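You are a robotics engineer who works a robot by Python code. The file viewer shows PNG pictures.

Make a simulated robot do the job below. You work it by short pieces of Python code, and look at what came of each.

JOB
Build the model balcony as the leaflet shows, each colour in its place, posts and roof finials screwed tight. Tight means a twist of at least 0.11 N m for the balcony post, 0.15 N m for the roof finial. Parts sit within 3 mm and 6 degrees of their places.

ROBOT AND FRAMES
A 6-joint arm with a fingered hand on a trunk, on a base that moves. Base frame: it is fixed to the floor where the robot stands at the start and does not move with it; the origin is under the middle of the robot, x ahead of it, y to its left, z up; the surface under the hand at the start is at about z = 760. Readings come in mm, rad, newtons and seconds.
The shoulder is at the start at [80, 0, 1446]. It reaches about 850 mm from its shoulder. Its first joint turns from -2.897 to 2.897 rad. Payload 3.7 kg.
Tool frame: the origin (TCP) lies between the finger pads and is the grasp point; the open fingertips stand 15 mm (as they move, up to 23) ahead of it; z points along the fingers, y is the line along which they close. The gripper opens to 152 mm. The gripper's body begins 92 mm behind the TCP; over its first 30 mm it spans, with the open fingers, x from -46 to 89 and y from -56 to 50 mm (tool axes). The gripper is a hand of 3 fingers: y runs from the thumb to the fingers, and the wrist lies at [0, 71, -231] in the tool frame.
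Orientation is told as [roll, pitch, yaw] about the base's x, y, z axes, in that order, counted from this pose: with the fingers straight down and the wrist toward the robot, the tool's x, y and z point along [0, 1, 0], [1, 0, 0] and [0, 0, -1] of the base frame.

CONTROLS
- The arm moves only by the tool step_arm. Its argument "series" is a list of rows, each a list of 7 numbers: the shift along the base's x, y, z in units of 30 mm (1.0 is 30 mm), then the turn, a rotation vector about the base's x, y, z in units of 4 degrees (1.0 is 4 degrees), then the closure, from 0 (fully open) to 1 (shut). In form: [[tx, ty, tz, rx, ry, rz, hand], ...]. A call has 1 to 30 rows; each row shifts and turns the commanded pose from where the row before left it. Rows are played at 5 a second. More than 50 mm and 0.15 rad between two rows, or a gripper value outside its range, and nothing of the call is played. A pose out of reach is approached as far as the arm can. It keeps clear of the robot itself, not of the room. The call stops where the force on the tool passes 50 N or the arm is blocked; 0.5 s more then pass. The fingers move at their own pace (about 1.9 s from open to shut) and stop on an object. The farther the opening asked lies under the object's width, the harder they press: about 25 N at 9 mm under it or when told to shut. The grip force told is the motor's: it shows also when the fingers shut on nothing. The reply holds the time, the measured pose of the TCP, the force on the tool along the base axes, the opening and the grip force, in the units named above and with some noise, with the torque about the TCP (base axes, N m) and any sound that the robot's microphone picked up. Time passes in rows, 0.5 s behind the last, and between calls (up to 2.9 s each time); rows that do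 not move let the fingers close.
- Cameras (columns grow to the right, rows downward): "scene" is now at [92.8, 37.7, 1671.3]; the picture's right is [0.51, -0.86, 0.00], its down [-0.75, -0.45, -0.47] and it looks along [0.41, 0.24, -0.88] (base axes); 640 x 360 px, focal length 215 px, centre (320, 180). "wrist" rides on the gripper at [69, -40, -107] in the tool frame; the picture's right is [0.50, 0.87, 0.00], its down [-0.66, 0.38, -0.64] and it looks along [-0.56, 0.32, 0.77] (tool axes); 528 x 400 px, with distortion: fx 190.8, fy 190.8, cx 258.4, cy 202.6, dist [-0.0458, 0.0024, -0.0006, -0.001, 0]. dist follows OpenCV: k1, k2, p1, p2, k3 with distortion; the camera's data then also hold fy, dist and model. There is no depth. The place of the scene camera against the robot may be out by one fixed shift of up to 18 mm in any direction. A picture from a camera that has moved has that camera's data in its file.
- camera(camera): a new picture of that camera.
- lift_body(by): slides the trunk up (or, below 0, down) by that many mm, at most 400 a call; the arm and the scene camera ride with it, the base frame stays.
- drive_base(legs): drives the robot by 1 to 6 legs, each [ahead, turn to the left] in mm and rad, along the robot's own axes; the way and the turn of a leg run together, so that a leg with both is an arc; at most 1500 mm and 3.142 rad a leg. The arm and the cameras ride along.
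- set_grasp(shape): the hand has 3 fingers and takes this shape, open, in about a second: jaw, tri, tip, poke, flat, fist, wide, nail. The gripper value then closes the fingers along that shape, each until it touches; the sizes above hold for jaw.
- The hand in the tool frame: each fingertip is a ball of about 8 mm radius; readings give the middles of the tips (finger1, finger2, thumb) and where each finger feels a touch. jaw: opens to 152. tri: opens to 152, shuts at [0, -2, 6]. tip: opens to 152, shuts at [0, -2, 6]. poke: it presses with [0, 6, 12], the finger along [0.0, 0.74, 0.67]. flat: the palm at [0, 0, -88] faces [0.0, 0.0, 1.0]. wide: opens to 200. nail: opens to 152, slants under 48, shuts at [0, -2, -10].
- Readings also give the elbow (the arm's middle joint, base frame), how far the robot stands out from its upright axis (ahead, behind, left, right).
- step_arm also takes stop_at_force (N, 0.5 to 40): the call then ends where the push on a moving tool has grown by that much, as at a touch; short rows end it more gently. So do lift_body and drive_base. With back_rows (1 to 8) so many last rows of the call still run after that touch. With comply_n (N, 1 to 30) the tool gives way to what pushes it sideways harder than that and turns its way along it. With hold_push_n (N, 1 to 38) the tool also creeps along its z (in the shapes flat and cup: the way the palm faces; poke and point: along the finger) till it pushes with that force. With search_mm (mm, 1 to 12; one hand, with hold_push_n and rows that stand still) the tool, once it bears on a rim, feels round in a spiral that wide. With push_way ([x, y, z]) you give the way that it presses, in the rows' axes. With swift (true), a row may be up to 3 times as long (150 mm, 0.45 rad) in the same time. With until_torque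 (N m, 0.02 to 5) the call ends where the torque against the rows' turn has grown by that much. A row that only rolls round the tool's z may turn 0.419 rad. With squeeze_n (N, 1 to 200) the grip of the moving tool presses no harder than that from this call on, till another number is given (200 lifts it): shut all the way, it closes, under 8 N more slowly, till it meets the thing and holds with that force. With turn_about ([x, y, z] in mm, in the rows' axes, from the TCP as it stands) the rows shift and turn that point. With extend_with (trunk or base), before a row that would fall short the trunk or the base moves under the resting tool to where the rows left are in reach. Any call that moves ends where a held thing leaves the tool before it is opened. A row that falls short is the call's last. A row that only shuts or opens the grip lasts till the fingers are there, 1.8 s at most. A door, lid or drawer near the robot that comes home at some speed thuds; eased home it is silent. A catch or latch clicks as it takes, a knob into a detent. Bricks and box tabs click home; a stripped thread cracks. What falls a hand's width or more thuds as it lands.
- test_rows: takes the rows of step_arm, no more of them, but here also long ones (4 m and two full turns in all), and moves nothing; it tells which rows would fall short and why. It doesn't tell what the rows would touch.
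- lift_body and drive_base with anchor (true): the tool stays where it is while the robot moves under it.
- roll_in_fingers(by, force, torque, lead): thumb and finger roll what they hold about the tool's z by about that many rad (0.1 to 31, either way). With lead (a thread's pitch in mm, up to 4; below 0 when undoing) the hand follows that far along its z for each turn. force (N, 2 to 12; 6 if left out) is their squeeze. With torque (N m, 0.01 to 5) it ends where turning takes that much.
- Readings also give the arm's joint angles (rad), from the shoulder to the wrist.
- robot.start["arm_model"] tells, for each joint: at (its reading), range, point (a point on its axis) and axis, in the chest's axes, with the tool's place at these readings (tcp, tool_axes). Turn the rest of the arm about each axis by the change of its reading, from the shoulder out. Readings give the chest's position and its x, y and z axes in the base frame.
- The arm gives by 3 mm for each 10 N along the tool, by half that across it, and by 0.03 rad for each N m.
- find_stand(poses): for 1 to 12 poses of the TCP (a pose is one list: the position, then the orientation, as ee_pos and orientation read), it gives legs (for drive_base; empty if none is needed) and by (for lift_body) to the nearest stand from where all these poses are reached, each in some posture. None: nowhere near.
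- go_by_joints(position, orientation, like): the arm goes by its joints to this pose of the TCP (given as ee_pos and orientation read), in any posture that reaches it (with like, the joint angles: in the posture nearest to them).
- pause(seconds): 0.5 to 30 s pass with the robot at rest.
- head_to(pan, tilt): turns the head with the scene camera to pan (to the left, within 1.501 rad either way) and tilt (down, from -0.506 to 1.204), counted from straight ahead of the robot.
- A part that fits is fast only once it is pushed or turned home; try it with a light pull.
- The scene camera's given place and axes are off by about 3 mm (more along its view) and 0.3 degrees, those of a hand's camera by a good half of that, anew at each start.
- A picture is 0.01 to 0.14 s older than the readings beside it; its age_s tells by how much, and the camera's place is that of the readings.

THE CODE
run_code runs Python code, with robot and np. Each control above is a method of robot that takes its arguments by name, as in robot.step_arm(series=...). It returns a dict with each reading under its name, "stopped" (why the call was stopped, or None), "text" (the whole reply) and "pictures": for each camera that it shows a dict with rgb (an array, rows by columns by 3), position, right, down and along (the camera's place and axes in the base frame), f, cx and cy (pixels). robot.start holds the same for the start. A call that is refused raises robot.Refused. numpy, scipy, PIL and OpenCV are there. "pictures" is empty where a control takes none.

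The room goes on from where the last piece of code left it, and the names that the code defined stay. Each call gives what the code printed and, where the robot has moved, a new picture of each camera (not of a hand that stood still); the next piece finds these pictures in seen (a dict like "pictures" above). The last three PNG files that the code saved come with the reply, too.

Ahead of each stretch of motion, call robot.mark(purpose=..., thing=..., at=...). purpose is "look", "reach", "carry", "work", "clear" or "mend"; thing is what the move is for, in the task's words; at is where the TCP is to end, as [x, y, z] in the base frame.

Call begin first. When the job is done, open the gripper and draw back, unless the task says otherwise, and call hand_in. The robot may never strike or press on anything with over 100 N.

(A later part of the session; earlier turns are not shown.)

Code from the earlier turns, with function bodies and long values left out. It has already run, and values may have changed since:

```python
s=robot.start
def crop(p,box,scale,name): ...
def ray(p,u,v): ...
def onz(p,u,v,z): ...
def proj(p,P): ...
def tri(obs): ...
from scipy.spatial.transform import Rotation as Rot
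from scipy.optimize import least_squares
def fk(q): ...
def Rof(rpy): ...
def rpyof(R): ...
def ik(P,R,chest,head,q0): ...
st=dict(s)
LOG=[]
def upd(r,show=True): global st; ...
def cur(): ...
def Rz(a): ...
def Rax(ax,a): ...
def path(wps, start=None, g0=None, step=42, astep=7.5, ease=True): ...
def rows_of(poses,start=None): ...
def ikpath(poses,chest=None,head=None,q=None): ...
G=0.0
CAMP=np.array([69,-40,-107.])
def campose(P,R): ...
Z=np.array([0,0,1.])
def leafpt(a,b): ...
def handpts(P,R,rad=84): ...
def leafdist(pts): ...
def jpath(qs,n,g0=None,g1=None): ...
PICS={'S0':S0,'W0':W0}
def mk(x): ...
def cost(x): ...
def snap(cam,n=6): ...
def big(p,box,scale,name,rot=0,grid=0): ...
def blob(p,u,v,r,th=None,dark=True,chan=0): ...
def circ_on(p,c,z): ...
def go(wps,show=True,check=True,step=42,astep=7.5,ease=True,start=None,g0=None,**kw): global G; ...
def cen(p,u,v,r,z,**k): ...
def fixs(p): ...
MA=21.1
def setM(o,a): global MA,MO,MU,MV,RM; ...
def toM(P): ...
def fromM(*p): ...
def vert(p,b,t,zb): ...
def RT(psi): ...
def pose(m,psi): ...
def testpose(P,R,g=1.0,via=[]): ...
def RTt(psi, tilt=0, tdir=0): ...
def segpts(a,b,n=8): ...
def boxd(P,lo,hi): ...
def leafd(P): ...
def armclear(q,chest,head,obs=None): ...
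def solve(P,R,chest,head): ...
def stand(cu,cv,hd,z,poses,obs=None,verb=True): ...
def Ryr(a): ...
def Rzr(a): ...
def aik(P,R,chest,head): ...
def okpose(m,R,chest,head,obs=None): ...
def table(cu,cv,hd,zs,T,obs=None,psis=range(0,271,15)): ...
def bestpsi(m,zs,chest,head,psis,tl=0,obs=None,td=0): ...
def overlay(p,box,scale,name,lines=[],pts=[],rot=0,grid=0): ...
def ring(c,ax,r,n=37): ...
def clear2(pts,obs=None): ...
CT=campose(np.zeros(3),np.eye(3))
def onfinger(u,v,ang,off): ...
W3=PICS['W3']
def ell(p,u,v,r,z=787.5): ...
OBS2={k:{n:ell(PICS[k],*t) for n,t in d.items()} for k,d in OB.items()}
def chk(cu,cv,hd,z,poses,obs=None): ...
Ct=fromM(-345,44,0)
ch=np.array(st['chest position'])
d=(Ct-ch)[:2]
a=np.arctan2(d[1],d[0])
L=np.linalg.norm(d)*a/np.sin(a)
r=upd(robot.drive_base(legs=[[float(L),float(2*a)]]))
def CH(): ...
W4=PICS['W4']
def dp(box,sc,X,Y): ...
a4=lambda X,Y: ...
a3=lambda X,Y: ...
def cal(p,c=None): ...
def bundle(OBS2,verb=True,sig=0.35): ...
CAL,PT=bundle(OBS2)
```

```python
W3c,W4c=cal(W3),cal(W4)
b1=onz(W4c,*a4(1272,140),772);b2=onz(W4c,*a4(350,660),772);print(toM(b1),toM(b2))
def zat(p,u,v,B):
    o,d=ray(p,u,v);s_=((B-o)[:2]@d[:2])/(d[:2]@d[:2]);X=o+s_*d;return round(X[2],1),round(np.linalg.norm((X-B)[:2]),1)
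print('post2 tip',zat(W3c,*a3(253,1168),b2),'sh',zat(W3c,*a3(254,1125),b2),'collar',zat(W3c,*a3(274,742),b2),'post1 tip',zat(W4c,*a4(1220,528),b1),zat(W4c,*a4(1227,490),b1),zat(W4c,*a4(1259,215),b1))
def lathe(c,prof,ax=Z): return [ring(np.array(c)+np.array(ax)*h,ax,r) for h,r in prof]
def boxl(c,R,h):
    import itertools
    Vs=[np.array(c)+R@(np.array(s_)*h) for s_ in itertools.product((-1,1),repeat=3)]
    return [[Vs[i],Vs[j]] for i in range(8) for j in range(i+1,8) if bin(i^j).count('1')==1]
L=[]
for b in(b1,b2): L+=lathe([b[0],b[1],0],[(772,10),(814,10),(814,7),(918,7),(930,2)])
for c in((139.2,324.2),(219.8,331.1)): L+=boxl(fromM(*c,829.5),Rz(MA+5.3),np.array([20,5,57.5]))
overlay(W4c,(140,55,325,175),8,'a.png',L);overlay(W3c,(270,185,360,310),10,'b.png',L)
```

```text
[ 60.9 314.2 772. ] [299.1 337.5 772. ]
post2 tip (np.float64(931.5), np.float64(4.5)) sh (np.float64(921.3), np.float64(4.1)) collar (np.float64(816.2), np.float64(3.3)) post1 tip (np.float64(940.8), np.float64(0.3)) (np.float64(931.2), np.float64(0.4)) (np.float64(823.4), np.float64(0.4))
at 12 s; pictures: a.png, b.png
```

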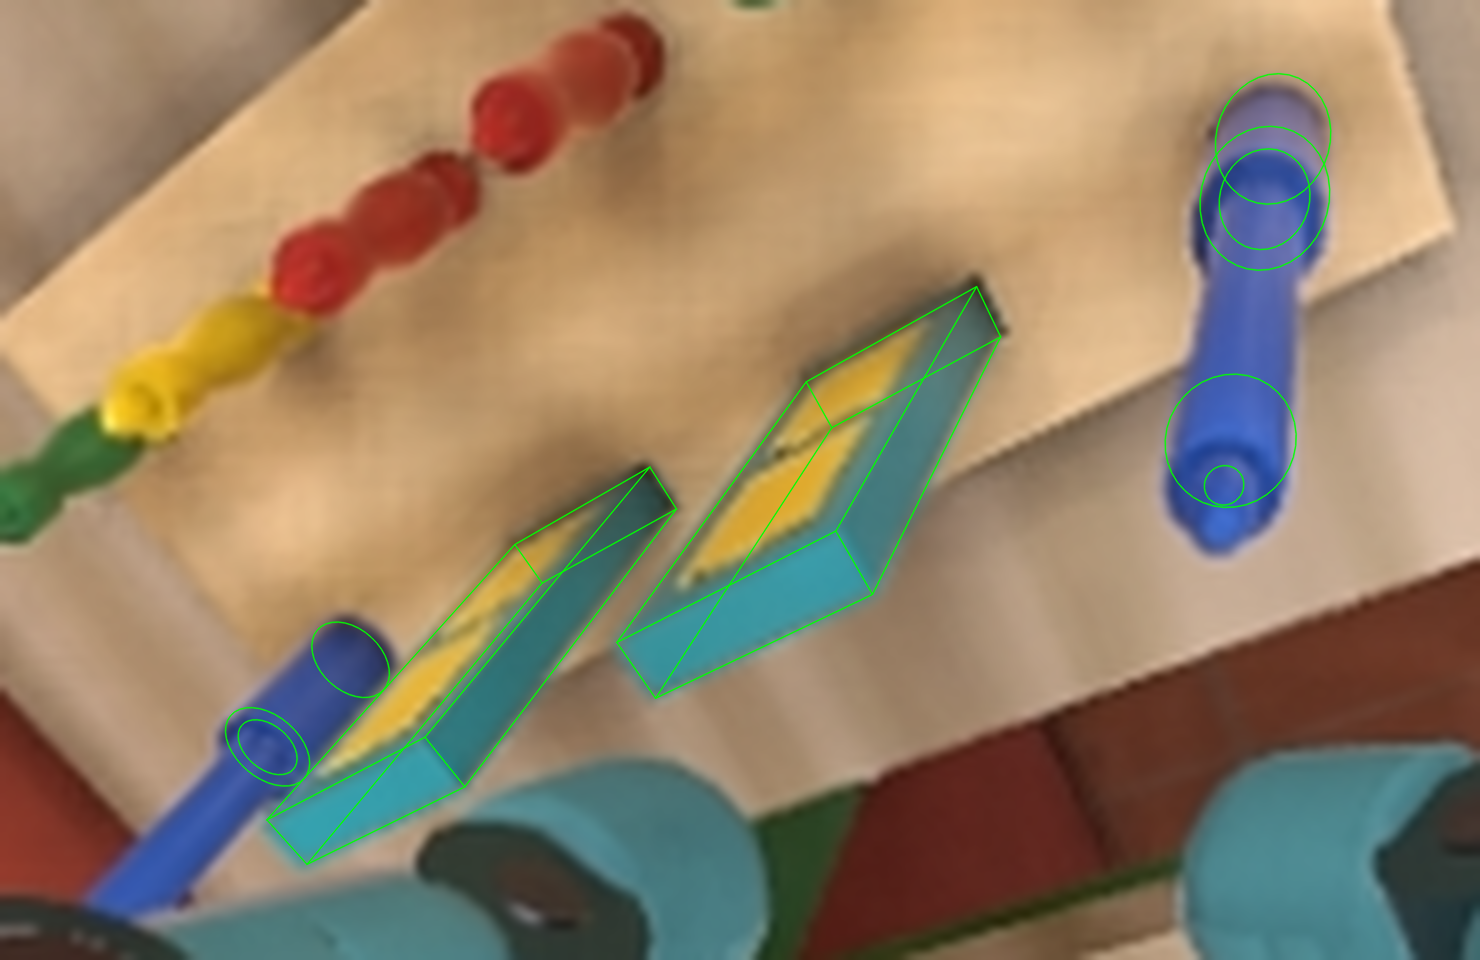

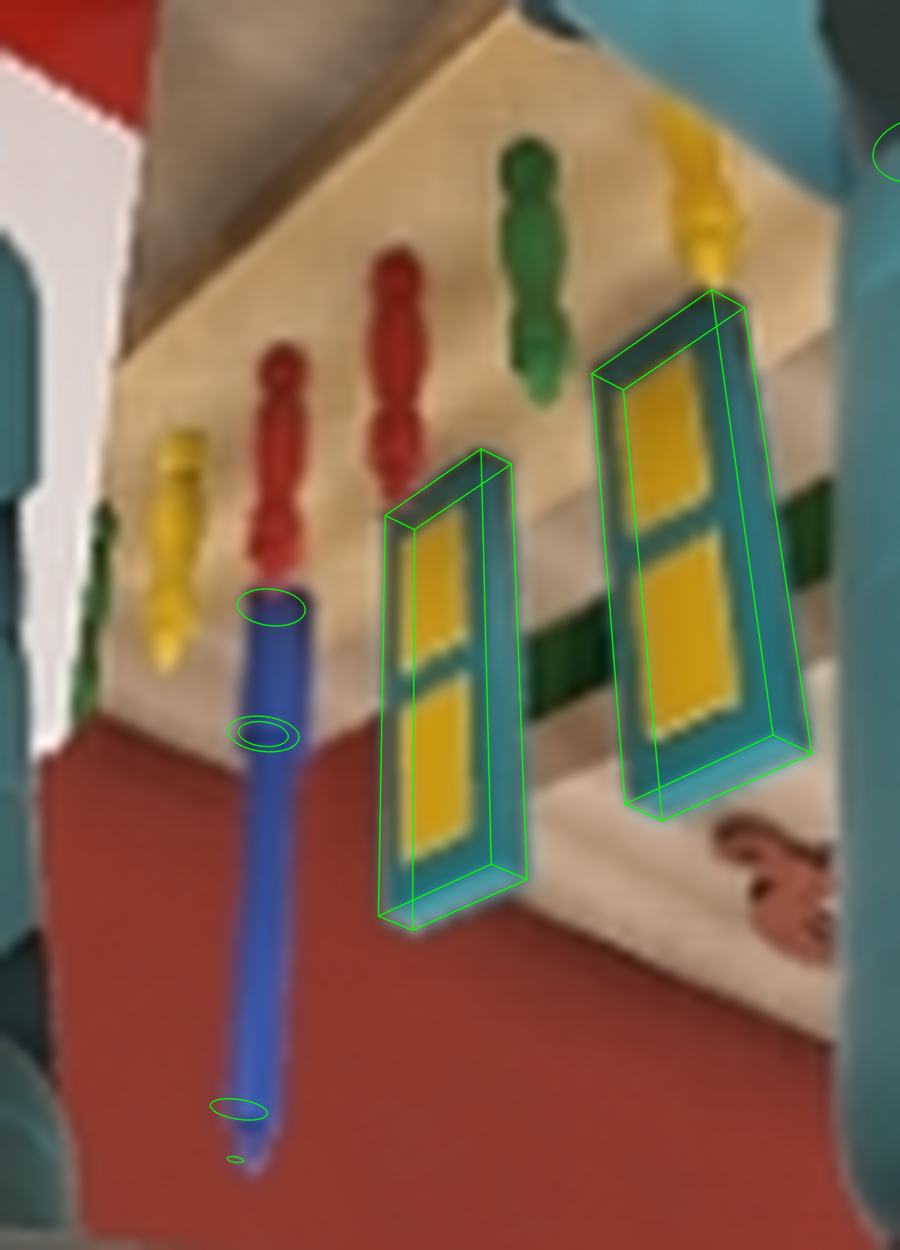

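```python
def rtip(g): return 84-76*g
def gof(r): return (84-r)/76
def hand_spheres(r):
    S=[];tag=[]
    Rm=np.interp(r,[8,17,29.5,84],[49,53,58.5,71])
    for i,a in enumerate((30,150,270)):
        c=np.array([np.cos(np.radians(a)),np.sin(np.radians(a)),0])
        Rd=np.interp(r,[8,29.5,84],[29,48,84] if i<2 else [19,38,82])
        J=[(42,-89,14),(Rm,-43,13),(Rd,-10,10.5),(r,6,8.5)]
        for k in range(3):
            for t in np.linspace(0,1,5 if k<2 else 4,endpoint=(k==2)):
                x=np.array(J[k])*(1-t)+np.array(J[k+1])*t;S.append([*(c*x[0]+[0,0,x[1]]),x[2]]);tag.append('f%d_%d'%(i,k))
    for z in(-103,-116,-129):
        S.append([0,0,z,15]);tag.append('palm')
        for rad,n in((18,6),(34,14)):
            for a in np.linspace(0,2*np.pi,n,endpoint=False):S.append([rad*np.cos(a),rad*np.sin(a),z,15]);tag.append('body')
    S+=[[69,-40,-113,19],[69,-40,-128,19],[52,-30,-132,14]];tag+=['cam']*3
    for t in np.linspace(0,1,5):S.append([0,71*t,-145-86*t,42]);tag.append('neck')
    return np.array(S),tag
# obstacles: ('b',centre,half,yaw) or ('c',(u,v),r,z0,z1) in the model frame
OB3={'wall':('b',(129.5,0,858),(11,160,100),0),'base':('b',(30,0,774),(110,160,13.5),0),'table':('b',(150,-200,710),(280,640,50),0),'rack':('b',(180,290,766),(140,60,6),5.3),
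'wsL':('c',(129,125),4,950,982),'wsR':('c',(129,-125),4,950,982),'post1':('c',(61.5,315),7,760,933),'post2':('c',(298,338),7,760,933),
'sh1':('b',(139.2,324.2,823.5),(20,5,63.5),5.3),'sh2':('b',(219.8,331.1,823.5),(20,5,63.5),5.3),'sack':('c',(275,140),17,760,815),'churn':('c',(340,187),14,760,817),'roof':('b',(285,-65,778),(78,162,20),5),'chim':('c',(279,-68),18,760,840)}
for i,n in enumerate(['y1','g1','r1','r2','y2','g2']):OB3[n]=('c',(68.5+44.8*i,250.3+4.15*i),8,760,845)
def obd(P,o):
    if o[0]=='b':
        d=np.abs((P-np.array(o[1]))@Rz(o[3]))-np.array(o[2]);return np.linalg.norm(np.maximum(d,0),axis=1)+np.minimum(d.max(1),0)
    dr=np.linalg.norm(P[:,:2]-o[1],axis=1)-o[2];dz=np.maximum(P[:,2]-o[4],o[3]-P[:,2])
    return np.hypot(np.maximum(dr,0),np.maximum(dz,0))+np.minimum(np.maximum(dr,dz),0)
def hclear(P,R,r,skip=(),n=3,extra=None):
    S,tag=hand_spheres(r)
    if extra is not None: S=np.vstack([S,extra]);tag=tag+['held']*len(extra)
    W=P+S[:,:3]@R.T;M=toM(W);out=[]
    for k,o in OB3.items():
        if k in skip:continue
        d=obd(M,o)-S[:,3];i=d.argmin();out.append((round(float(d[i])),k,tag[i]))
    d=leafd(W)-S[:,3];i=d.argmin();out.append((round(float(d[i])),'leaf',tag[i]))
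    return sorted(out)[:n]
def aclear(pts):
    sh,el,w,h=pts;best=(1e9,'')
    for a,b,rad in((sh,el,58),(el,w,43)):
        P=segpts(a,b,16);M=toM(P)
        for k,o in OB3.items():
            d=obd(M,o).min()-rad
            if d<best[0]:best=(round(d),k)
        d=leafd(P).min()-rad
        if d<best[0]:best=(round(d),'leaf')
    return best
def report(wps,skip=(),extra=None,start=None,chest=None,every=1,**k):
    c,h=CH()
    if chest is not None:c=chest
    pp=path(wps,start=start,**k)
    for i,(p,r,g) in enumerate(pp):
        if i%every and i<len(pp)-1:continue
        q,m,pts=aik(p,r,c,h)
        print(toM(p),'lim %.2f'%m,'' if q is None else 'e%d %s'%((Rzr(h).T@(pts[1]-c))[0],aclear(pts)),hclear(p,r,rtip(g),skip,2,extra))
RA=5.3;Rr=Rz(RA)
TS=43
Rs=RTt(90+RA,TS,RA)
def rackp(c,du,dv,z): return fromM(np.r_[c,0]+Rr@[du,dv,0]+[0,0,z])
Pg=rackp((219.8,331.1),-7.5,4.3,874.5)
Ppre=Pg+[0,0,45]
wps=[(rackp((219.8,331.1),-45,4,970),RTt(106,33,RA),.72),(Ppre,Rs,.72)]
report(wps)
report([(Pg,Rs,.72)],start=(Ppre,Rs),step=15,skip=('sh2',))
for r_ in(17.3,23):print('place',hclear(fromM(95-7.5,36.4+4.3,885),RTt(90,TS),r_))
```

```text
[ 98.6 332.1 995. ] lim 0.14 e207 (233, 'post1') [(42, 'post1', 'f0_2'), (97, 'sh1', 'f0_2')]
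[122.  330.8 991.1] lim 0.19 e210 (224, 'post1') [(42, 'post1', 'f0_2'), (83, 'sh1', 'f0_2')]
[144.2 330.4 984.2] lim 0.23 e215 (211, 'post1') [(42, 'post1', 'f0_2'), (71, 'sh1', 'f0_2')]
[165.3 330.6 974.9] lim 0.28 e220 (196, 'post1') [(47, 'post1', 'f0_1'), (60, 'sh1', 'f0_2')]
[185.3 331.6 961.1] lim 0.34 e227 (177, 'post1') [(46, 'sh1', 'f0_2'), (50, 'post1', 'f0_1')]
[203.9 333.5 933.7] lim 0.45 e239 (144, 'post1') [(22, 'sh2', 'f0_2'), (24, 'sh1', 'f0_2')]
[211.9 334.7 919.5] lim 0.43 e248 (127, 'post1') [(9, 'sh2', 'f0_2'), (19, 'sh1', 'f0_1')]
[211.9 334.7 911.2] lim 0.38 e251 (120, 'post1') [(16, 'sh1', 'f0_1'), (19, 'post1', 'cam')]
[211.9 334.7 896.2] lim 0.25 e259 (106, 'post1') [(13, 'post1', 'cam'), (14, 'sh1', 'f0_1')]
[211.9 334.7 881.2] lim 0.07 e272 (93, 'post1') [(11, 'post1', 'cam'), (13, 'sh1', 'f0_0')]
[211.9 334.7 874.5] lim -0.09 e284 (87, 'post1') [(11, 'post1', 'cam'), (11, 'sh1', 'f0_0')]
place [(4, 'wall', 'f1_2'), (52, 'wsL', 'f1_1'), (72, 'base', 'f0_2')]
place [(1, 'wall', 'f1_2'), (50, 'wsL', 'f1_1'), (69, 'base', 'f0_2')]
at 12 s; pictures: none, as the robot has not moved
```

```python
TS=44;Rs=RTt(90+RA,TS,RA)
Pg=rackp((219.8,331.1),-7.5,4.3,874.5)
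robot.mark(purpose='reach',thing='door shutter',at=Pg.tolist())
wps=[(rackp((219.8,331.1),-60,4,990),RTt(108,31,RA),.72),(Pg+[0,0,72],Rs,.72)]
r=go(wps)
r=upd(robot.lift_body(by=-40));print(toM(cur()[0]),st['chest position'])
PICS['W5']=snap('wrist')
L=[]
for c in((139.2,324.2),(219.8,331.1)): L+=boxl(fromM(*c,829.5),Rz(MA+5.3),np.array([20,5,57.5]))
overlay(cal(PICS['W5']),(0,0,528,400),2.7,'a.png',L,grid=20)
```

```text
t 13.4 pos [585.4, 524.8, 945.8] rpy [-44.    0.1 116.4] F [0.6, -0.3, -0.1] T [-0.04, -0.05, -0.01] w 42.7 gf 0.1 stop: None
t 14.4 pos [585.0, 523.7, 905.7] rpy [-44.    0.2 116.4] F [-0.3, -0.7, 0.8] T [-0.01, 0.0, -0.01] w 42.7 gf 0.0 stop: None
[211.3 334.7 905.7] [172.6, 52.1, 1407.1]
at 14 s; pictures: scene, wrist, a.png
```

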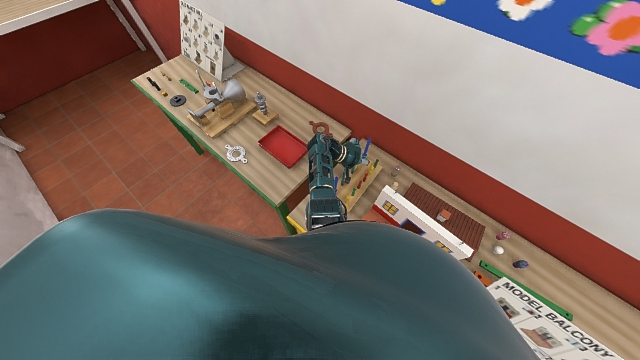

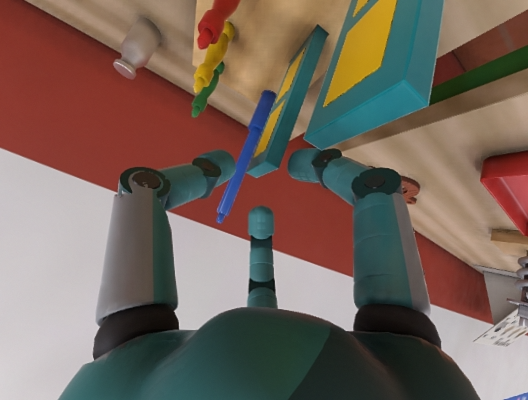

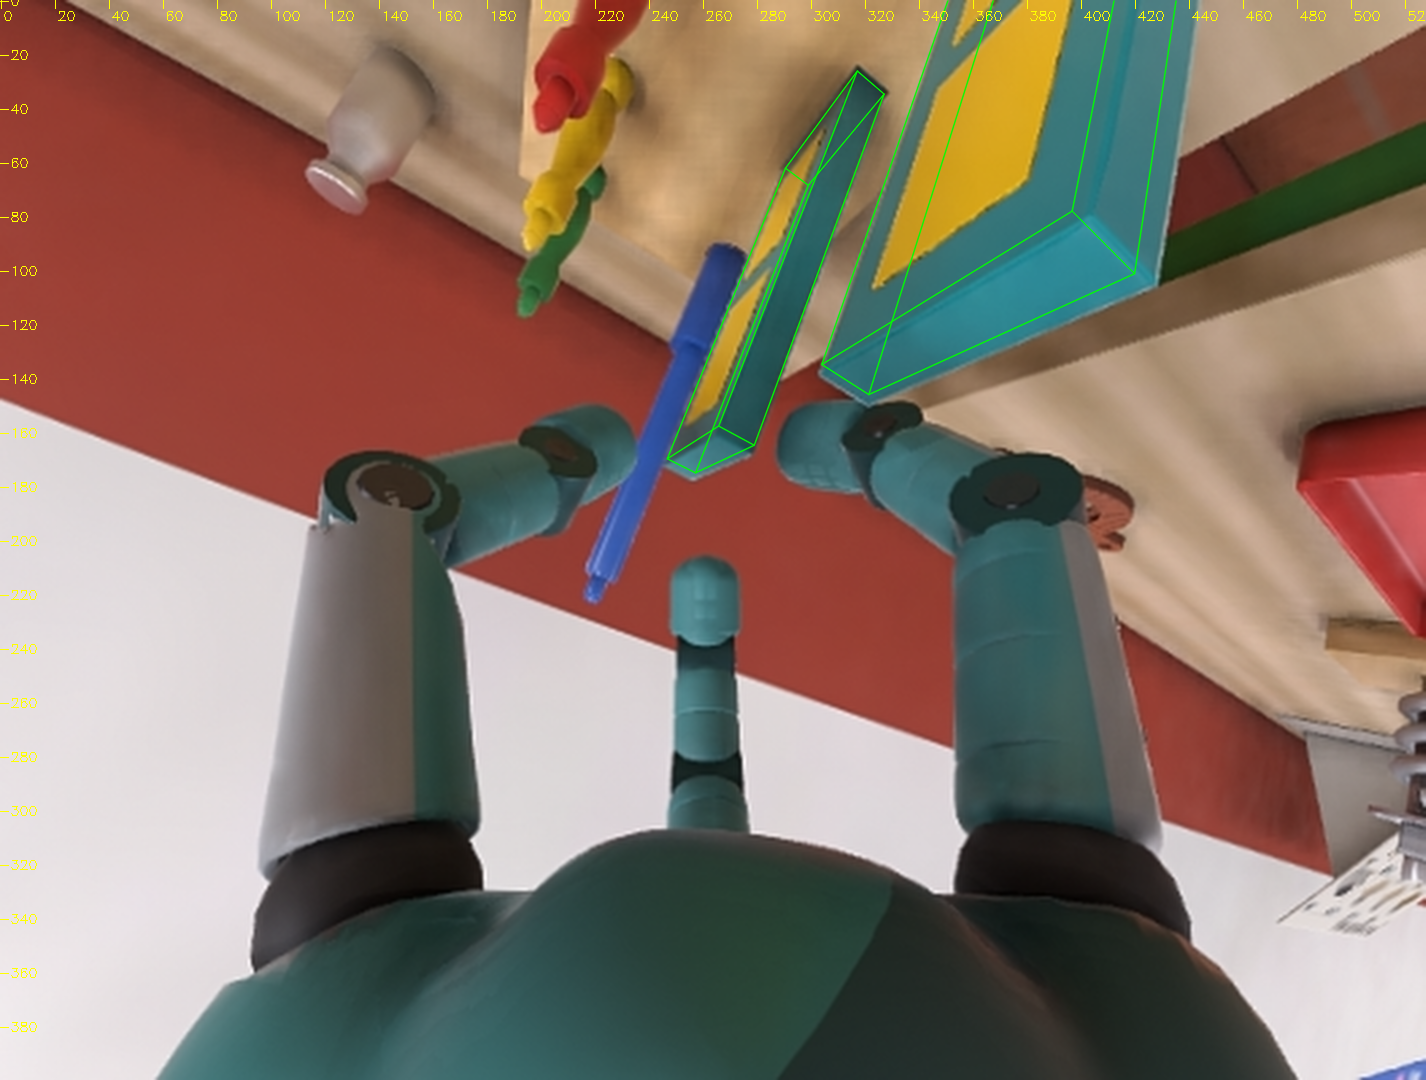

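```python
W5=PICS['W5']
big(W5,(290,60,440,160),9,'a.png',grid=5)
big(W5,(180,10,340,230),5.5,'b.png',grid=10)
```

```text
at 14 s; pictures: a.png, b.png
```

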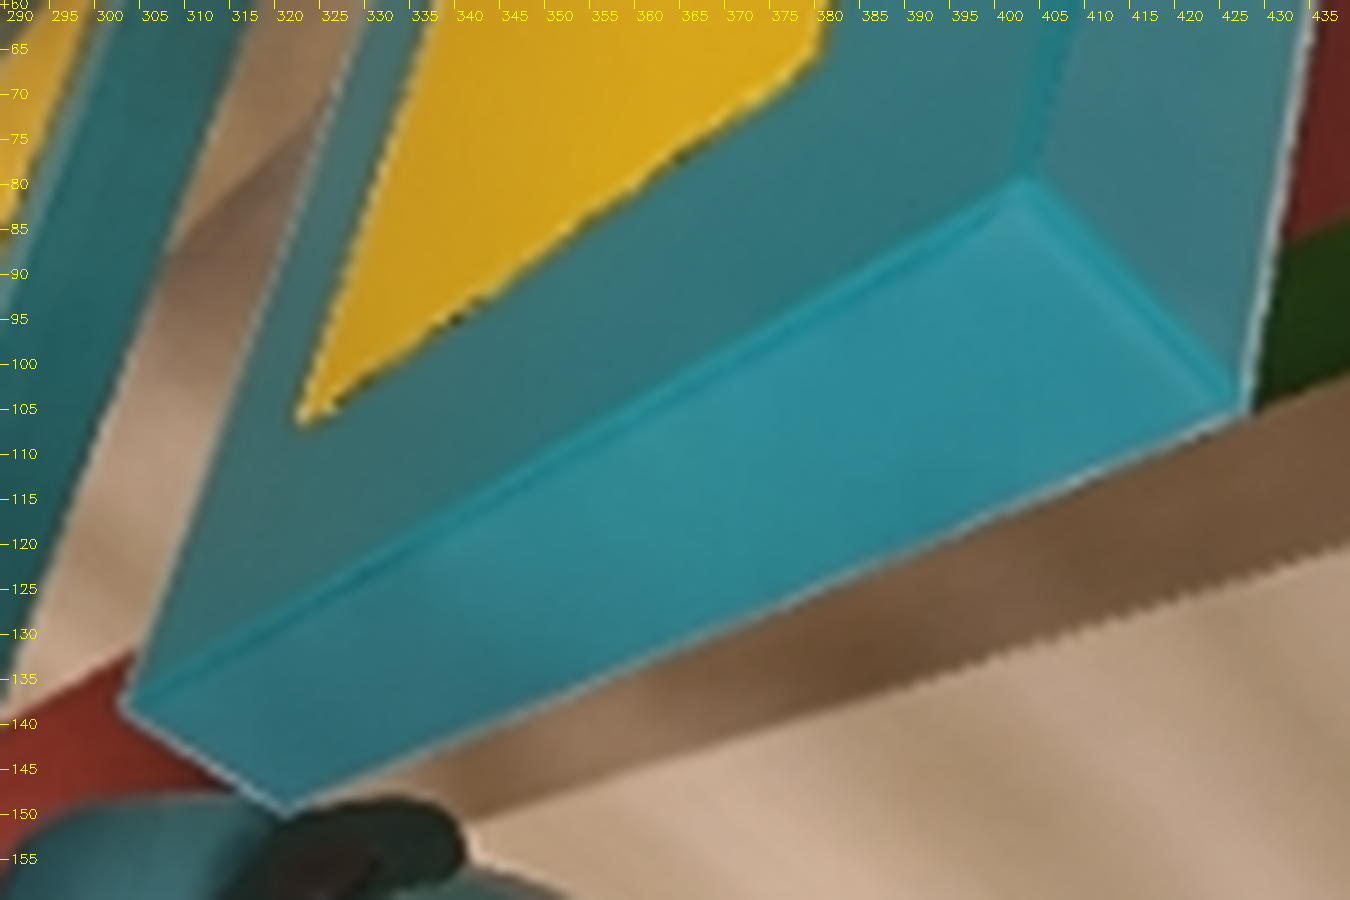

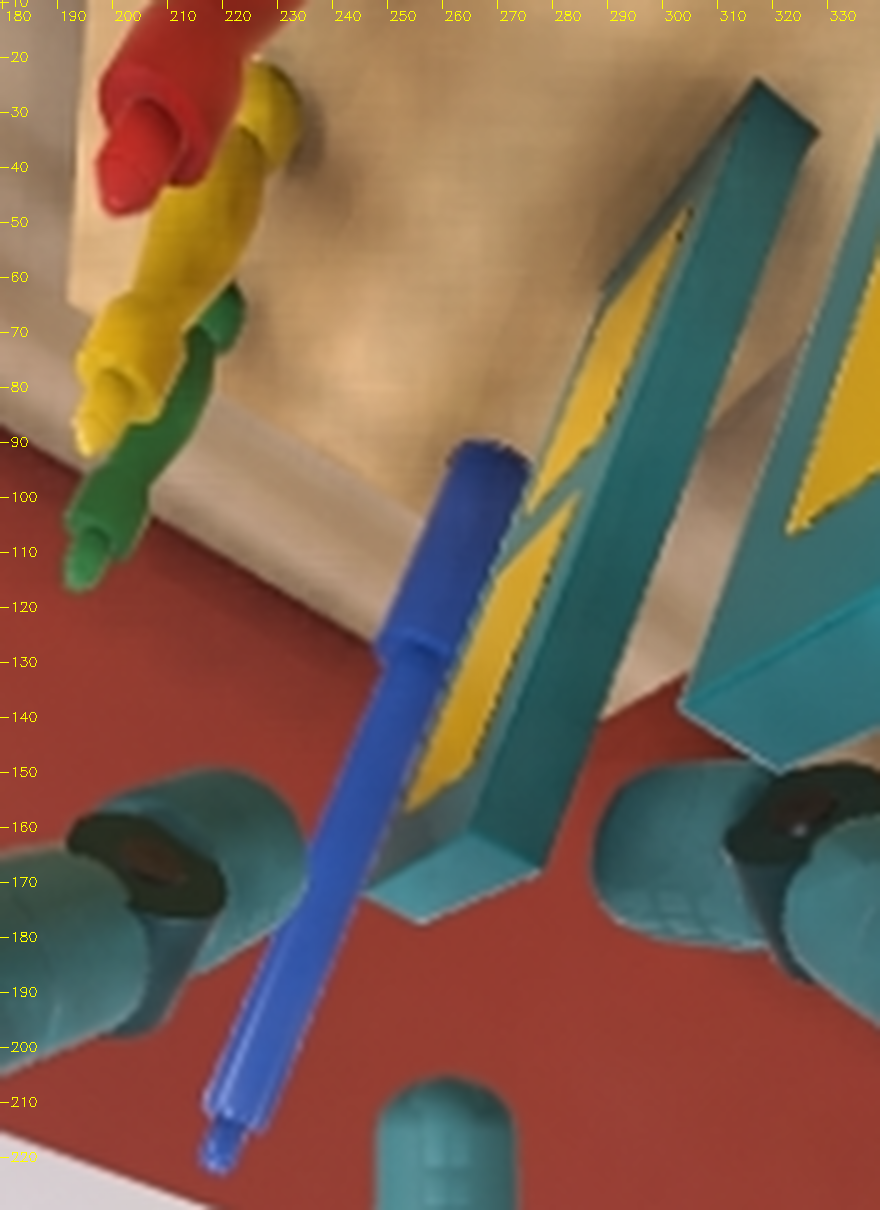

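```python
a5=lambda X,Y:dp((290,60),9,X,Y);b5=lambda X,Y:dp((180,10),5.5,X,Y)
OBS2['W5']=dict(s1FR=a5(1025,183),s1FL=a5(1252,411),s1BL=a5(286,820),s1BR=a5(115,707),s2FR=b5(466,833),s2FL=b5(544,871),s2BL=b5(420,925),s2BR=b5(360,892),s2bFR=b5(757,78),s2bFL=b5(820,131),r2t=b5(118,203),y2t=b5(92,448),g2t=b5(79,582),p2t=b5(215,1166),churnt=dp((0,0),2.7,335,186))
OBS2['W3']['p2t']=a3(253,1166);OBS2['W4']['churnt']=dp((0,0),2.7,231,193);OBS2['W4']['g2t']=np.array([139.3,118.3])
CAL,PT=bundle(OBS2)
for n,X in PT.items():print(n,toM(X))
```

```text
cal [-0.75, -2.49, 0.79, -0.27, -0.1, 0.06] sd [0.81, 0.87, 0.53, 0.1, 0.09, 0.11] rms 1.37799403067183 per view [[-0.06, -0.03, -0.02, 0.0, -0.0, -0.01], [-0.03, 0.02, 0.05, -0.01, -0.01, 0.0], [0.02, 0.1, -0.01, -0.01, 0.01, 0.01], [0.04, -0.06, -0.07, 0.02, 0.01, -0.0], [0.0, -0.06, 0.08, -0.01, -0.01, 0.0]]
b3 [  0.5  17.4 785.9]
b4 [  0.3 -18.4 785.9]
b5 [  0.2 -54.3 786.1]
b6 [  0.2 -90.1 786.1]
bigL [ 67.7  93.8 785.9]
bigR [ 66.5 -95.3 787.3]
churnt [342.8 184.3 815.6]
g1t [113.2 254.5 842.9]
g2t [285.1 272.3 847.9]
p2t [289.6 336.4 933.9]
potR [-52.7 -85.1 786.3]
r1t [154.8 258.4 845.4]
r2t [204.1 263.8 844.7]
s1BL [156.2 329.8 889.1]
s1BR [159.3 320.6 887.4]
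s1FL [115.8 325.7 889. ]
s1FR [117.3 316.2 888.1]
s1bBR [158.9 320.6 771.3]
s1bFL [117.4 325.9 771.9]
s1bFR [117.9 315.7 775.2]
s2BL [237.1 337.  889.3]
s2BR [237.6 326.8 888.9]
s2FL [196.5 333.2 889. ]
s2FR [196.8 322.7 889.6]
s2bFL [198.4 334.6 770.7]
s2bFR [196.2 322.1 775.9]
y2t [245.7 268.3 846.5]
at 14 s; pictures: none, as the robot has not moved
```

```python
big(W5,(230,195,295,315),9,'a.png',grid=5)
def edges_row(p,y,x0,x1,ch=lambda a:a[...,1]-a[...,0]):
    a=ch(p['rgb'].astype(float))[y,x0:x1];t=(a.max()+a.min())/2;i=np.where(np.diff(a>t))[0]
    return [x0+k+(t-a[k])/(a[k+1]-a[k]) for k in i]
for y in(215,222,230): e_=edges_row(W5,y,235,285);print(y,e_,np.mean(e_))
for y in(262,272,296,302): e_=edges_row(W5,y,235,285,lambda a:a[...,0]);print(y,e_,np.mean(e_))
for y in(260,280,295): e_=edges_row(W5,y,160,345+20,lambda a:a[...,0]);print(y,np.round(e_,1))
print(proj(cal(CT),[[-26.5,15.2,6.2],[-46,26.5,-30],[-44,25.4,-70]]),W5['position'],cur()[0]+cur()[1]@CAMP)
```

```text
215 [np.float64(248.04651162790697), np.float64(273.0975609756098)] 260.5720363017584
222 [np.float64(247.8953488372093), np.float64(273.3452380952381)] 260.6202934662237
230 [np.float64(247.72222222222223), np.float64(273.4166666666667)] 260.56944444444446
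262 [np.float64(249.4402985074627), np.float64(272.78333333333336)] 261.11181592039804
272 [np.float64(249.39705882352942), np.float64(273.34751773049646)] 261.37228827701296
296 [np.float64(247.91666666666666), np.float64(275.4036697247706)] 261.66016819571865
302 [np.float64(247.17441860465115), np.float64(276.4244186046512)] 261.7994186046512
260 [173.3 249.6 272.6 352.1]
280 [174.9 248.6 274.2 353.7]
295 [176.7 248.4 275.2 353.4]
[[259.7 218.7]
 [259.9 273.5]
 [260.2 332.5]] [492.9 433.3 934.8] [491.7 432.9 934.9]
at 14 s; pictures: a.png
```

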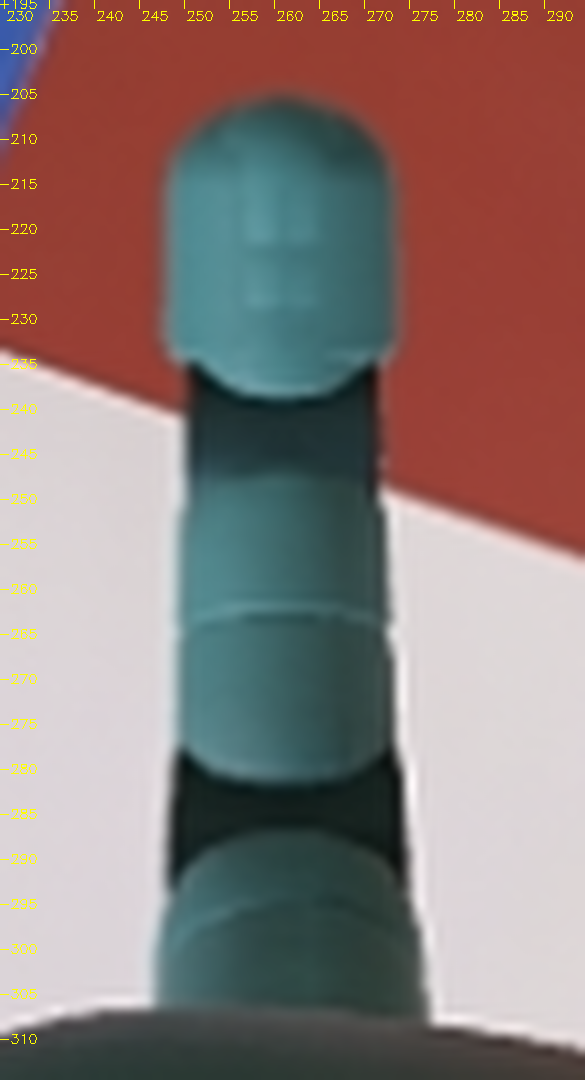

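```python
def snap(cam,n=6):
    global st
    rs=[robot.camera(camera=cam) for i in range(n)];ps=[r['pictures'][cam] for r in rs]
    p=dict(ps[-1]);p['rgb']=np.clip(np.mean([q['rgb'].astype(float) for q in ps],0)+.5,0,255).astype(np.uint8)
    for k in('position','right','down','along'): p[k]=np.mean([q[k] for q in ps],0)
    if 'ee_pos' in rs[0]:
        st={**st,**{k:v for k,v in rs[-1].items() if k!='pictures'}}
        st['ee_pos']=np.mean([r['ee_pos'] for r in rs],0).round(2).tolist()
        st['orientation']=rpyof(Rot.from_matrix([Rof(r['orientation']) for r in rs]).mean().as_matrix()).tolist()
        p['P'],p['R']=cur();p['sd']=np.std([r['ee_pos'] for r in rs],0)
    return p
r=robot.camera(camera='wrist');print([k for k in r],r['text'])
def bundle(OBS2,verb=True,sig=0.45):
    names=sorted({n for d in OBS2.values() for n in d if sum(n in e for e in OBS2.values())>1});keys=list(OBS2)
    X0=np.array([tri([(PICS[k],*d[n]) for k,d in OBS2.items() if n in d])[0] for n in names])
    FC=np.array([[-26.5,15.3,6.2],[-46,26.56,-30],[-46,26.56,-50]]);FX=np.array([260.6,261.3,261.8])
    CT2=dict(CT);CT2['position']=np.array([69.28,-40,-107]);CT2['right']=np.array([.5,np.sqrt(.75),0])
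    def f(x):
        c=x[:6];X=x[6+6*len(keys):].reshape(-1,3);r=[c[:3]/1.7,c[3:]/.22,(proj(cal(CT2,c),FC)[:,0]-FX)/.3]
        for i,k in enumerate(keys):
            e=x[6+6*i:12+6*i];r+=[e[:3]/.3,e[3:]/.05];p=cal(cal(PICS[k],c),e);ns=[n for n in OBS2[k] if n in names]
            r.append(((proj(p,X[[names.index(n) for n in ns]])-np.array([OBS2[k][n] for n in ns]))/sig).ravel())
        return np.concatenate(r)
    o=least_squares(f,np.r_[np.zeros(6+6*len(keys)),X0.ravel()],loss='soft_l1')
    sd=np.sqrt(np.diag(np.linalg.inv(o.jac.T@o.jac)))[:6]
    if verb:print('cal',np.round(o.x[:6],2).tolist(),'sd',np.round(sd,2).tolist(),'rms',np.sqrt(np.mean(o.fun**2)),'max view',np.abs(o.x[6:6+6*len(keys)].reshape(-1,6)).max(0).round(2).tolist())
    return o.x[:6],dict(zip(names,o.x[6+6*len(keys):].reshape(-1,3)))
CAL,PT=bundle(OBS2)
for n in('s1','s2'):print(n,np.mean([toM(PT[n+c]) for c in('FR','FL','BL','BR')],0),[toM(PT[n+c]) for c in('FR','FL','BL','BR')])
for n in('b3','b6','bigL','bigR','potR'):print(n,toM(PT[n]))
p=snap('wrist');print(p.get('P'),p.get('sd'),p['position'],cur()[0]+cur()[1]@CAMP)
```

```text
['stopped', 'text', 'taken', 'pictures'] taken
cal [-1.95, -1.88, 0.48, -0.18, -0.01, 0.22] sd [0.26, 0.93, 0.6, 0.1, 0.08, 0.06] rms 1.0538433480710208 max view [0.08, 0.09, 0.1, 0.02, 0.02, 0.01]
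s1 [137.4 322.5 889.1] [array([117.6, 315.7, 888.7]), array([116.1, 325.2, 889.7]), array([156.5, 329.2, 889.8]), array([159.5, 319.9, 888.1])]
s2 [217.  329.2 889.9] [array([196.9, 322. , 890.4]), array([196.6, 332.5, 889.7]), array([237.1, 336.3, 890. ]), array([237.5, 326. , 889.6])]
b3 [ -0.   17.2 787.4]
b6 [ -0.2 -90.2 787. ]
bigL [ 66.8  93.2 787.7]
bigR [ 66.  -95.4 787.9]
potR [-53.1 -85.1 787.2]
None None [492.9 433.3 934.8] [491.7 432.9 934.9]
at 14 s; pictures: none, as the robot has not moved
```

```python
rd={'W0':s,'W1':LOG[0],'W2':LOG[1],'W3':LOG[3],'W4':LOG[4],'W5':LOG[6]}
for k,r in rd.items():
    p=PICS[k];R=Rof(r['orientation']);B=np.array([p['right'],p['down'],p['along']])
    print(k,np.round(R.T@(p['position']-r['ee_pos']),2).tolist(),np.round(B@R,3).tolist())
print([robot.camera(camera='wrist')['pictures']['wrist']['position'].tolist() for i in range(4)],seen['wrist']['position'])
c=np.array(st['chest position']);ax=np.array(st['chest axes']);p,r,_=fk(st['joint angles']);print(c+ax.T@p,st['ee_pos'])
```

```text
W0 [66.25, -39.53, -107.17] [[0.499, 0.867, 0.002], [-0.662, 0.383, -0.644], [-0.559, 0.32, 0.765]]
W1 [68.92, -40.04, -108.54] [[0.501, 0.866, -0.0], [-0.663, 0.383, -0.643], [-0.557, 0.322, 0.765]]
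W2 [69.33, -39.48, -107.74] [[0.502, 0.865, 0.002], [-0.662, 0.385, -0.643], [-0.557, 0.321, 0.766]]
W3 [68.65, -38.54, -104.5] [[0.499, 0.867, 0.001], [-0.664, 0.383, -0.643], [-0.557, 0.32, 0.766]]
W4 [67.76, -39.36, -106.86] [[0.5, 0.866, 0.001], [-0.663, 0.384, -0.643], [-0.557, 0.32, 0.766]]
W5 [68.1, -40.18, -106.06] [[0.502, 0.865, -0.001], [-0.662, 0.383, -0.644], [-0.557, 0.324, 0.765]]
[[492.9, 433.3, 934.8], [492.9, 433.3, 934.8], [492.9, 433.3, 934.8], [492.9, 433.3, 934.8]] [492.9 433.3 934.8]
[585.6 524.7 907.2] [585.0, 523.7, 905.7]
at 14 s; pictures: none, as the robot has not moved
```

```python
CAMP=np.array([68.7,-39.66,-107.]);c40,s40=np.cos(np.radians(40)),np.sin(np.radians(40));c30=np.sqrt(.75)
CAMR=np.array([[.5,c30,0],[-c40*c30,c40*.5,-s40],[-s40*c30,s40*.5,c40]]);CT=campose(np.zeros(3),np.eye(3))
def toolof(p):
    R=Rot.from_matrix(np.array([p['right'],p['down'],p['along']]).T@CAMR).as_matrix();return np.array(p['position'])-R@CAMP,R
def sync():
    global TP
    TP=toolof(robot.camera(camera='wrist')['pictures']['wrist'])
def cur(): return TP[0].copy(),TP[1].copy()
def upd(r,show=True):
    global st
    st={**st,**r};LOG.append(r);sync()
    if show:
        P,R=cur();print('t',r.get('time_s'),'M',toM(P),'F',np.array(r.get('force'))@RM,'T',np.round(np.array(r.get('ft_torque'))@RM,2).tolist(),'w',r.get('gripper_width'),'gf',r.get('grasp_force'),'stop:',r.get('stopped'))
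        ex=[l for l in r['text'].split('\n') if l.split(':')[0] not in('time_s','ee_pos','orientation','force','ft_torque','gripper_width','grasp_force','shape','joint angles','elbow','trunk travel left (down, up)','robot x, y, heading','stands out','chest position','chest axes','head pan, tilt',"joints allow a turn about the tool's z of")]
        if ex:print('   ',' | '.join(ex))
    return r
def snap(cam='wrist',n=6):
    ps=[robot.camera(camera=cam)['pictures'][cam] for i in range(n)]
    p=dict(ps[-1]);p['rgb']=np.clip(np.mean([q['rgb'].astype(float) for q in ps],0)+.5,0,255).astype(np.uint8);return p
def aerr(R): return np.round(np.degrees(Rot.from_matrix(cur()[1]@R.T).as_rotvec())@RM,2).tolist()
sync();print(toM(cur()[0]),aerr(Rs))
Pg=rackp((217,329.2),-7.5,4.3,876.8)
r=go([(Pg,Rs,.72)],step=14)
print(toM(Pg),aerr(Rs))
PICS['W6']=snap()
overlay(cal(PICS['W6']),(130,0,400,260),4.5,'a.png',boxl(fromM(217,329.2,831),Rz(MA+5.3),np.array([20,5,58.7])),grid=20)
```

```text
[212.4 334.5 905.6] [-0.16, -0.1, 0.11]
t 15.5 M [208.2 332.3 877. ] F [ 0.1 -0.3 -0.5] T [-0.01, 0.0, -0.02] w 42.7 gf 0.1 stop: None
    fingertips: [[25.1, 14.9, 7.3], [-26.5, 15.2, 6.2], [-0.3, -29.6, 5.9]]
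[209.1 332.8 876.8] [-0.2, -0.2, 0.09]
at 16 s; pictures: scene, wrist, a.png
```

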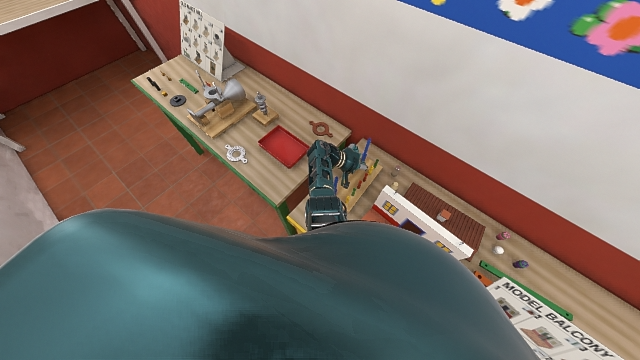

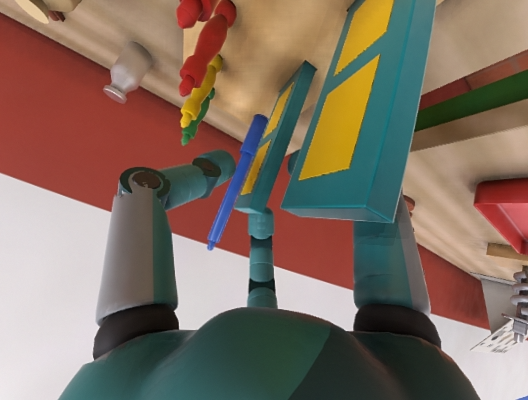

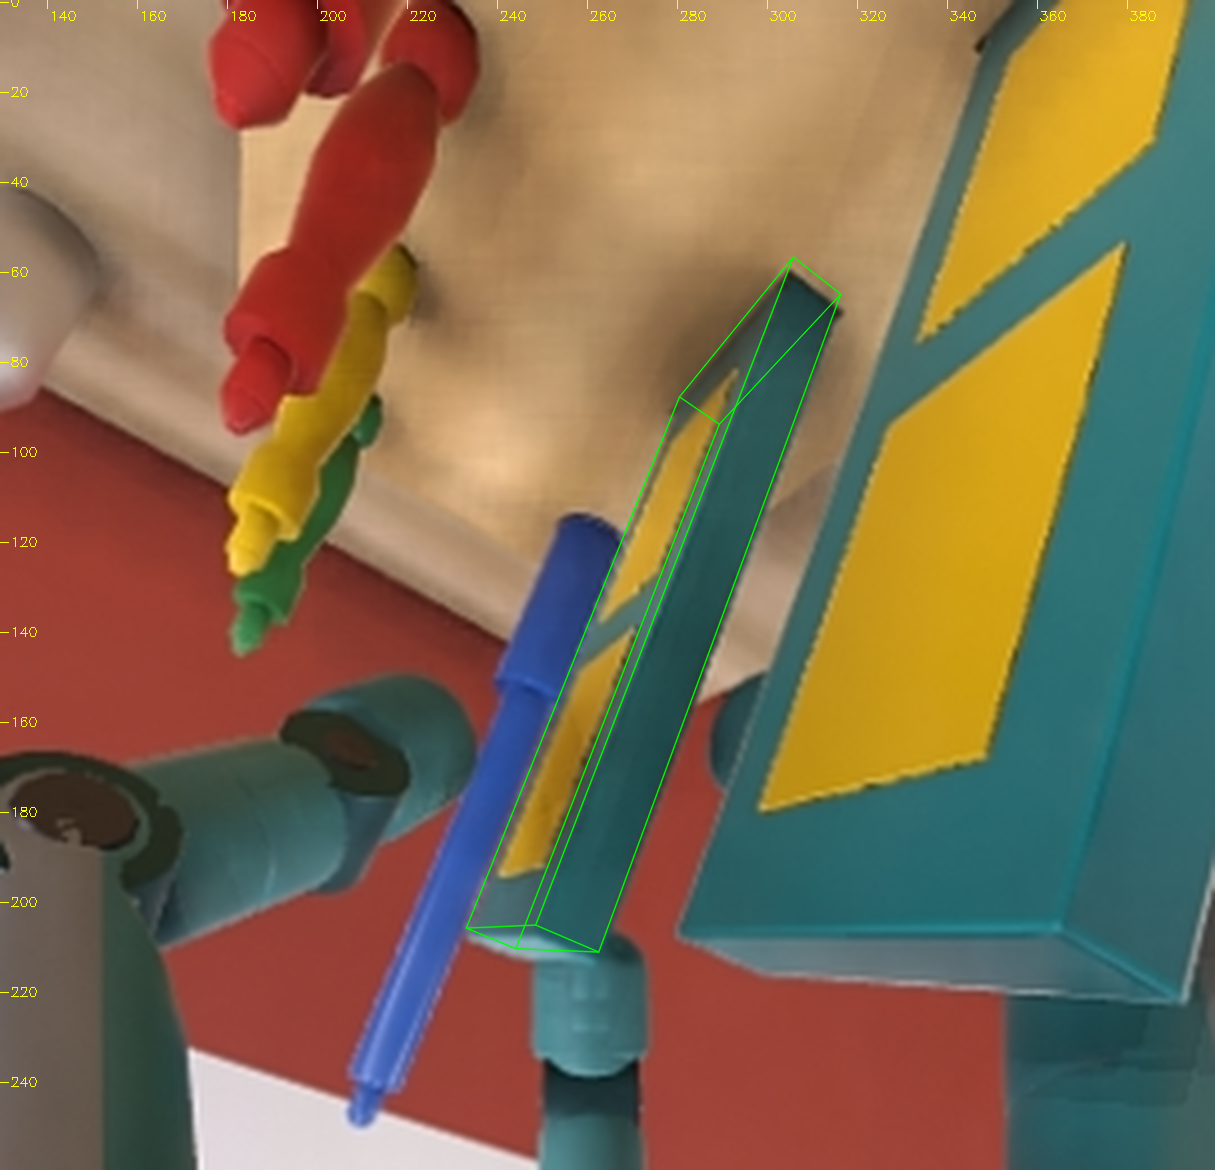

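```python
def grip(g,dP=(0,0,0),n=1,**kw):
    global G
    rows=[[*(np.array(dP)/30).tolist(),0,0,0,g]]+[[0,0,0,0,0,0,g]]*n
    r=upd(robot.step_arm(series=rows,**kw));G=g;return r
r=grip(1.0,Pg-cur()[0],squeeze_n=12)
print(aerr(Rs))
PICS['W7']=snap()
overlay(cal(PICS['W7']),(130,0,400,260),4.5,'a.png',boxl(fromM(217,329.2,833),Rz(MA+5.3),np.array([20,5,57])),grid=20)
```

```text
t 16.4 M [209.2 332.5 875.9] F [ 0.3  0.2 -0.8] T [-0.0, -0.01, -0.03] w 21.8 gf 0.0 stop: None
    fingertips: [[15.9, 9.3, 6.3], [-17.9, 9.6, 5.7], [-0.4, -19.6, 5.7]]
[-0.23, -0.1, 0.12]
at 16 s; pictures: scene, wrist, a.png
```

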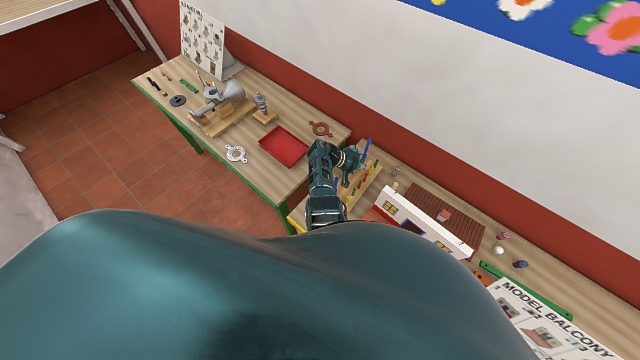

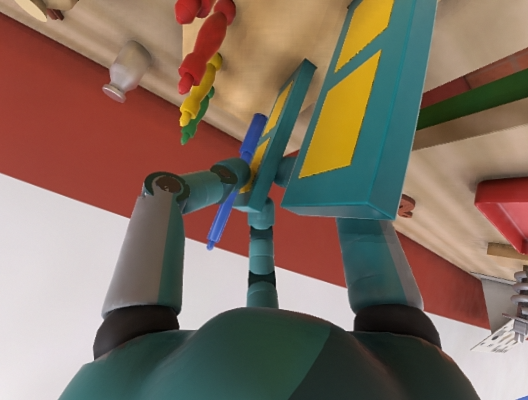

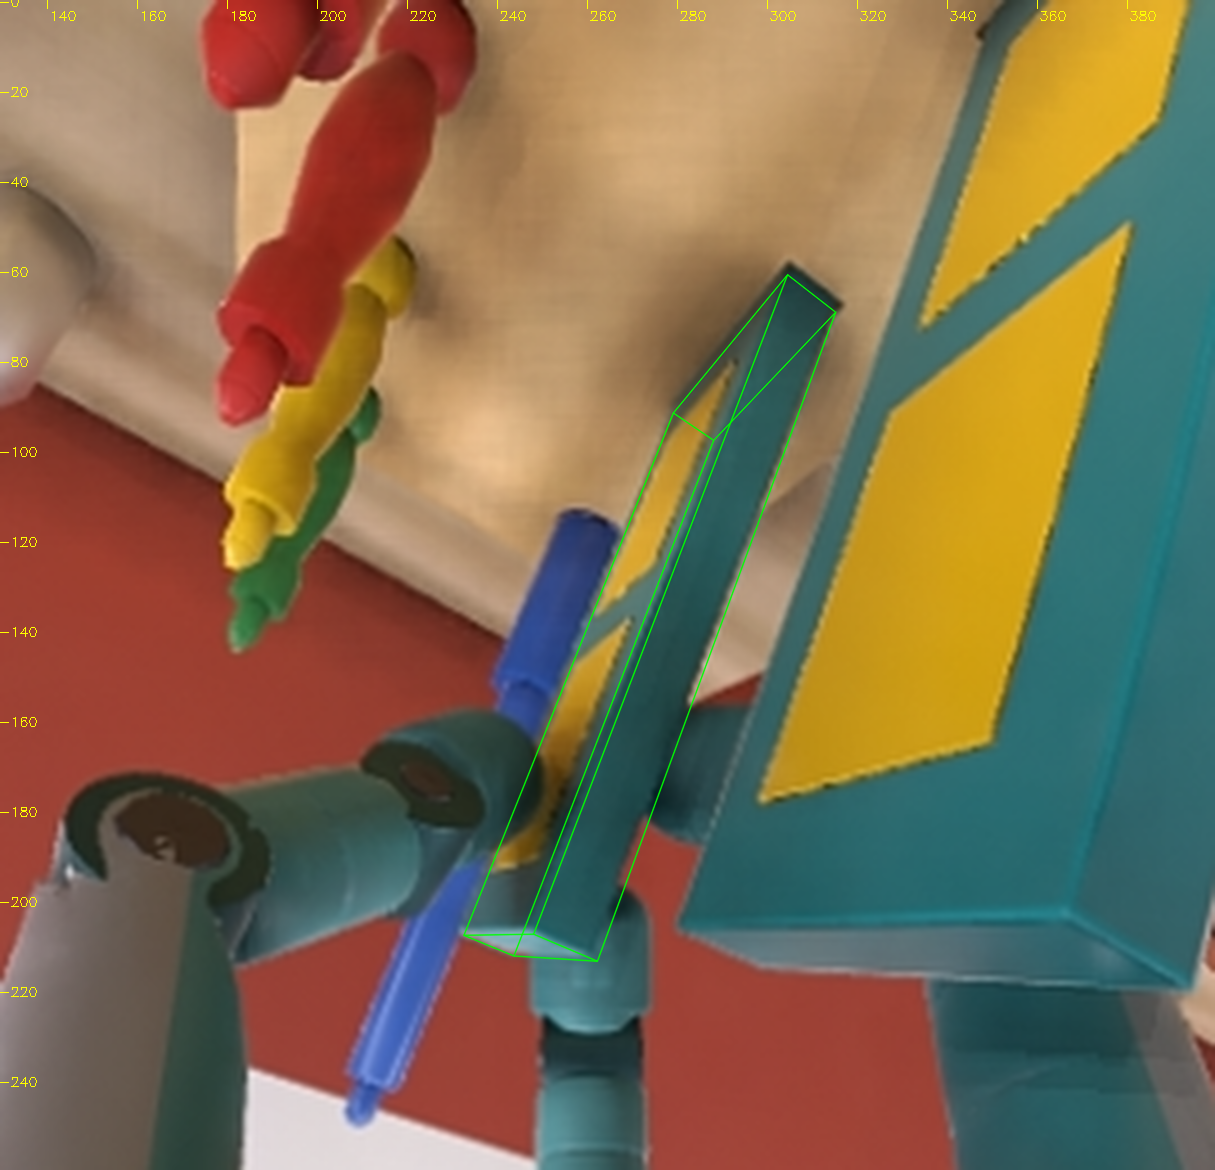

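```python
r=grip(1.0,n=0,squeeze_n=12);print(r['text'])
```

```text
t 17.2 M [209.2 332.4 875.7] F [-0.   0.5  0.6] T [-0.02, -0.0, -0.03] w 13.2 gf 12.8 stop: None
    mean force: [-0.08, 0.04, 0.51] | fingertips: [[11.0, 6.5, 5.8], [-8.9, 5.2, 6.5], [0.1, -17.3, 5.8]] | touch: [[11.0, -1.3, 6.5], [-9.4, -1.0, 6.4], [-0.3, -10.7, 6.2]]
time_s: 17.2
ee_pos: [583.7, 521.5, 876.8]
orientation: [-0.768, 0.003, 2.033]
force: [-0.2, 0.5, 0.6]
mean force: [-0.08, 0.04, 0.51]
ft_torque: [-0.02, -0.01, -0.03]
gripper_width: 13.2
grasp_force: 12.8
shape: tip
fingertips: [[11.0, 6.5, 5.8], [-8.9, 5.2, 6.5], [0.1, -17.3, 5.8]]
touch: [[11.0, -1.3, 6.5], [-9.4, -1.0, 6.4], [-0.3, -10.7, 6.2]]
joint angles: [-0.593, 0.522, 0.0, 0.852, -0.995, -1.489, -0.407]
elbow: [313.6, 279.7, 1130.5]
joints allow a turn about the tool's z of: [3.665, -2.094]
trunk travel left (down, up): [-766.0, 74.0]
robot x, y, heading: [173.9, 48.3, 0.59]
stands out: [630.0, 268.0, 312.0, 304.0]
chest position: [172.8, 52.2, 1407.1]
chest axes: [[0.83, 0.5577, 0.0], [-0.5577, 0.83, -0.0001], [0.0, 0.0001, 1.0]]
head pan, tilt: [0.541, 1.077]
at 17 s; pictures: scene, wrist
```

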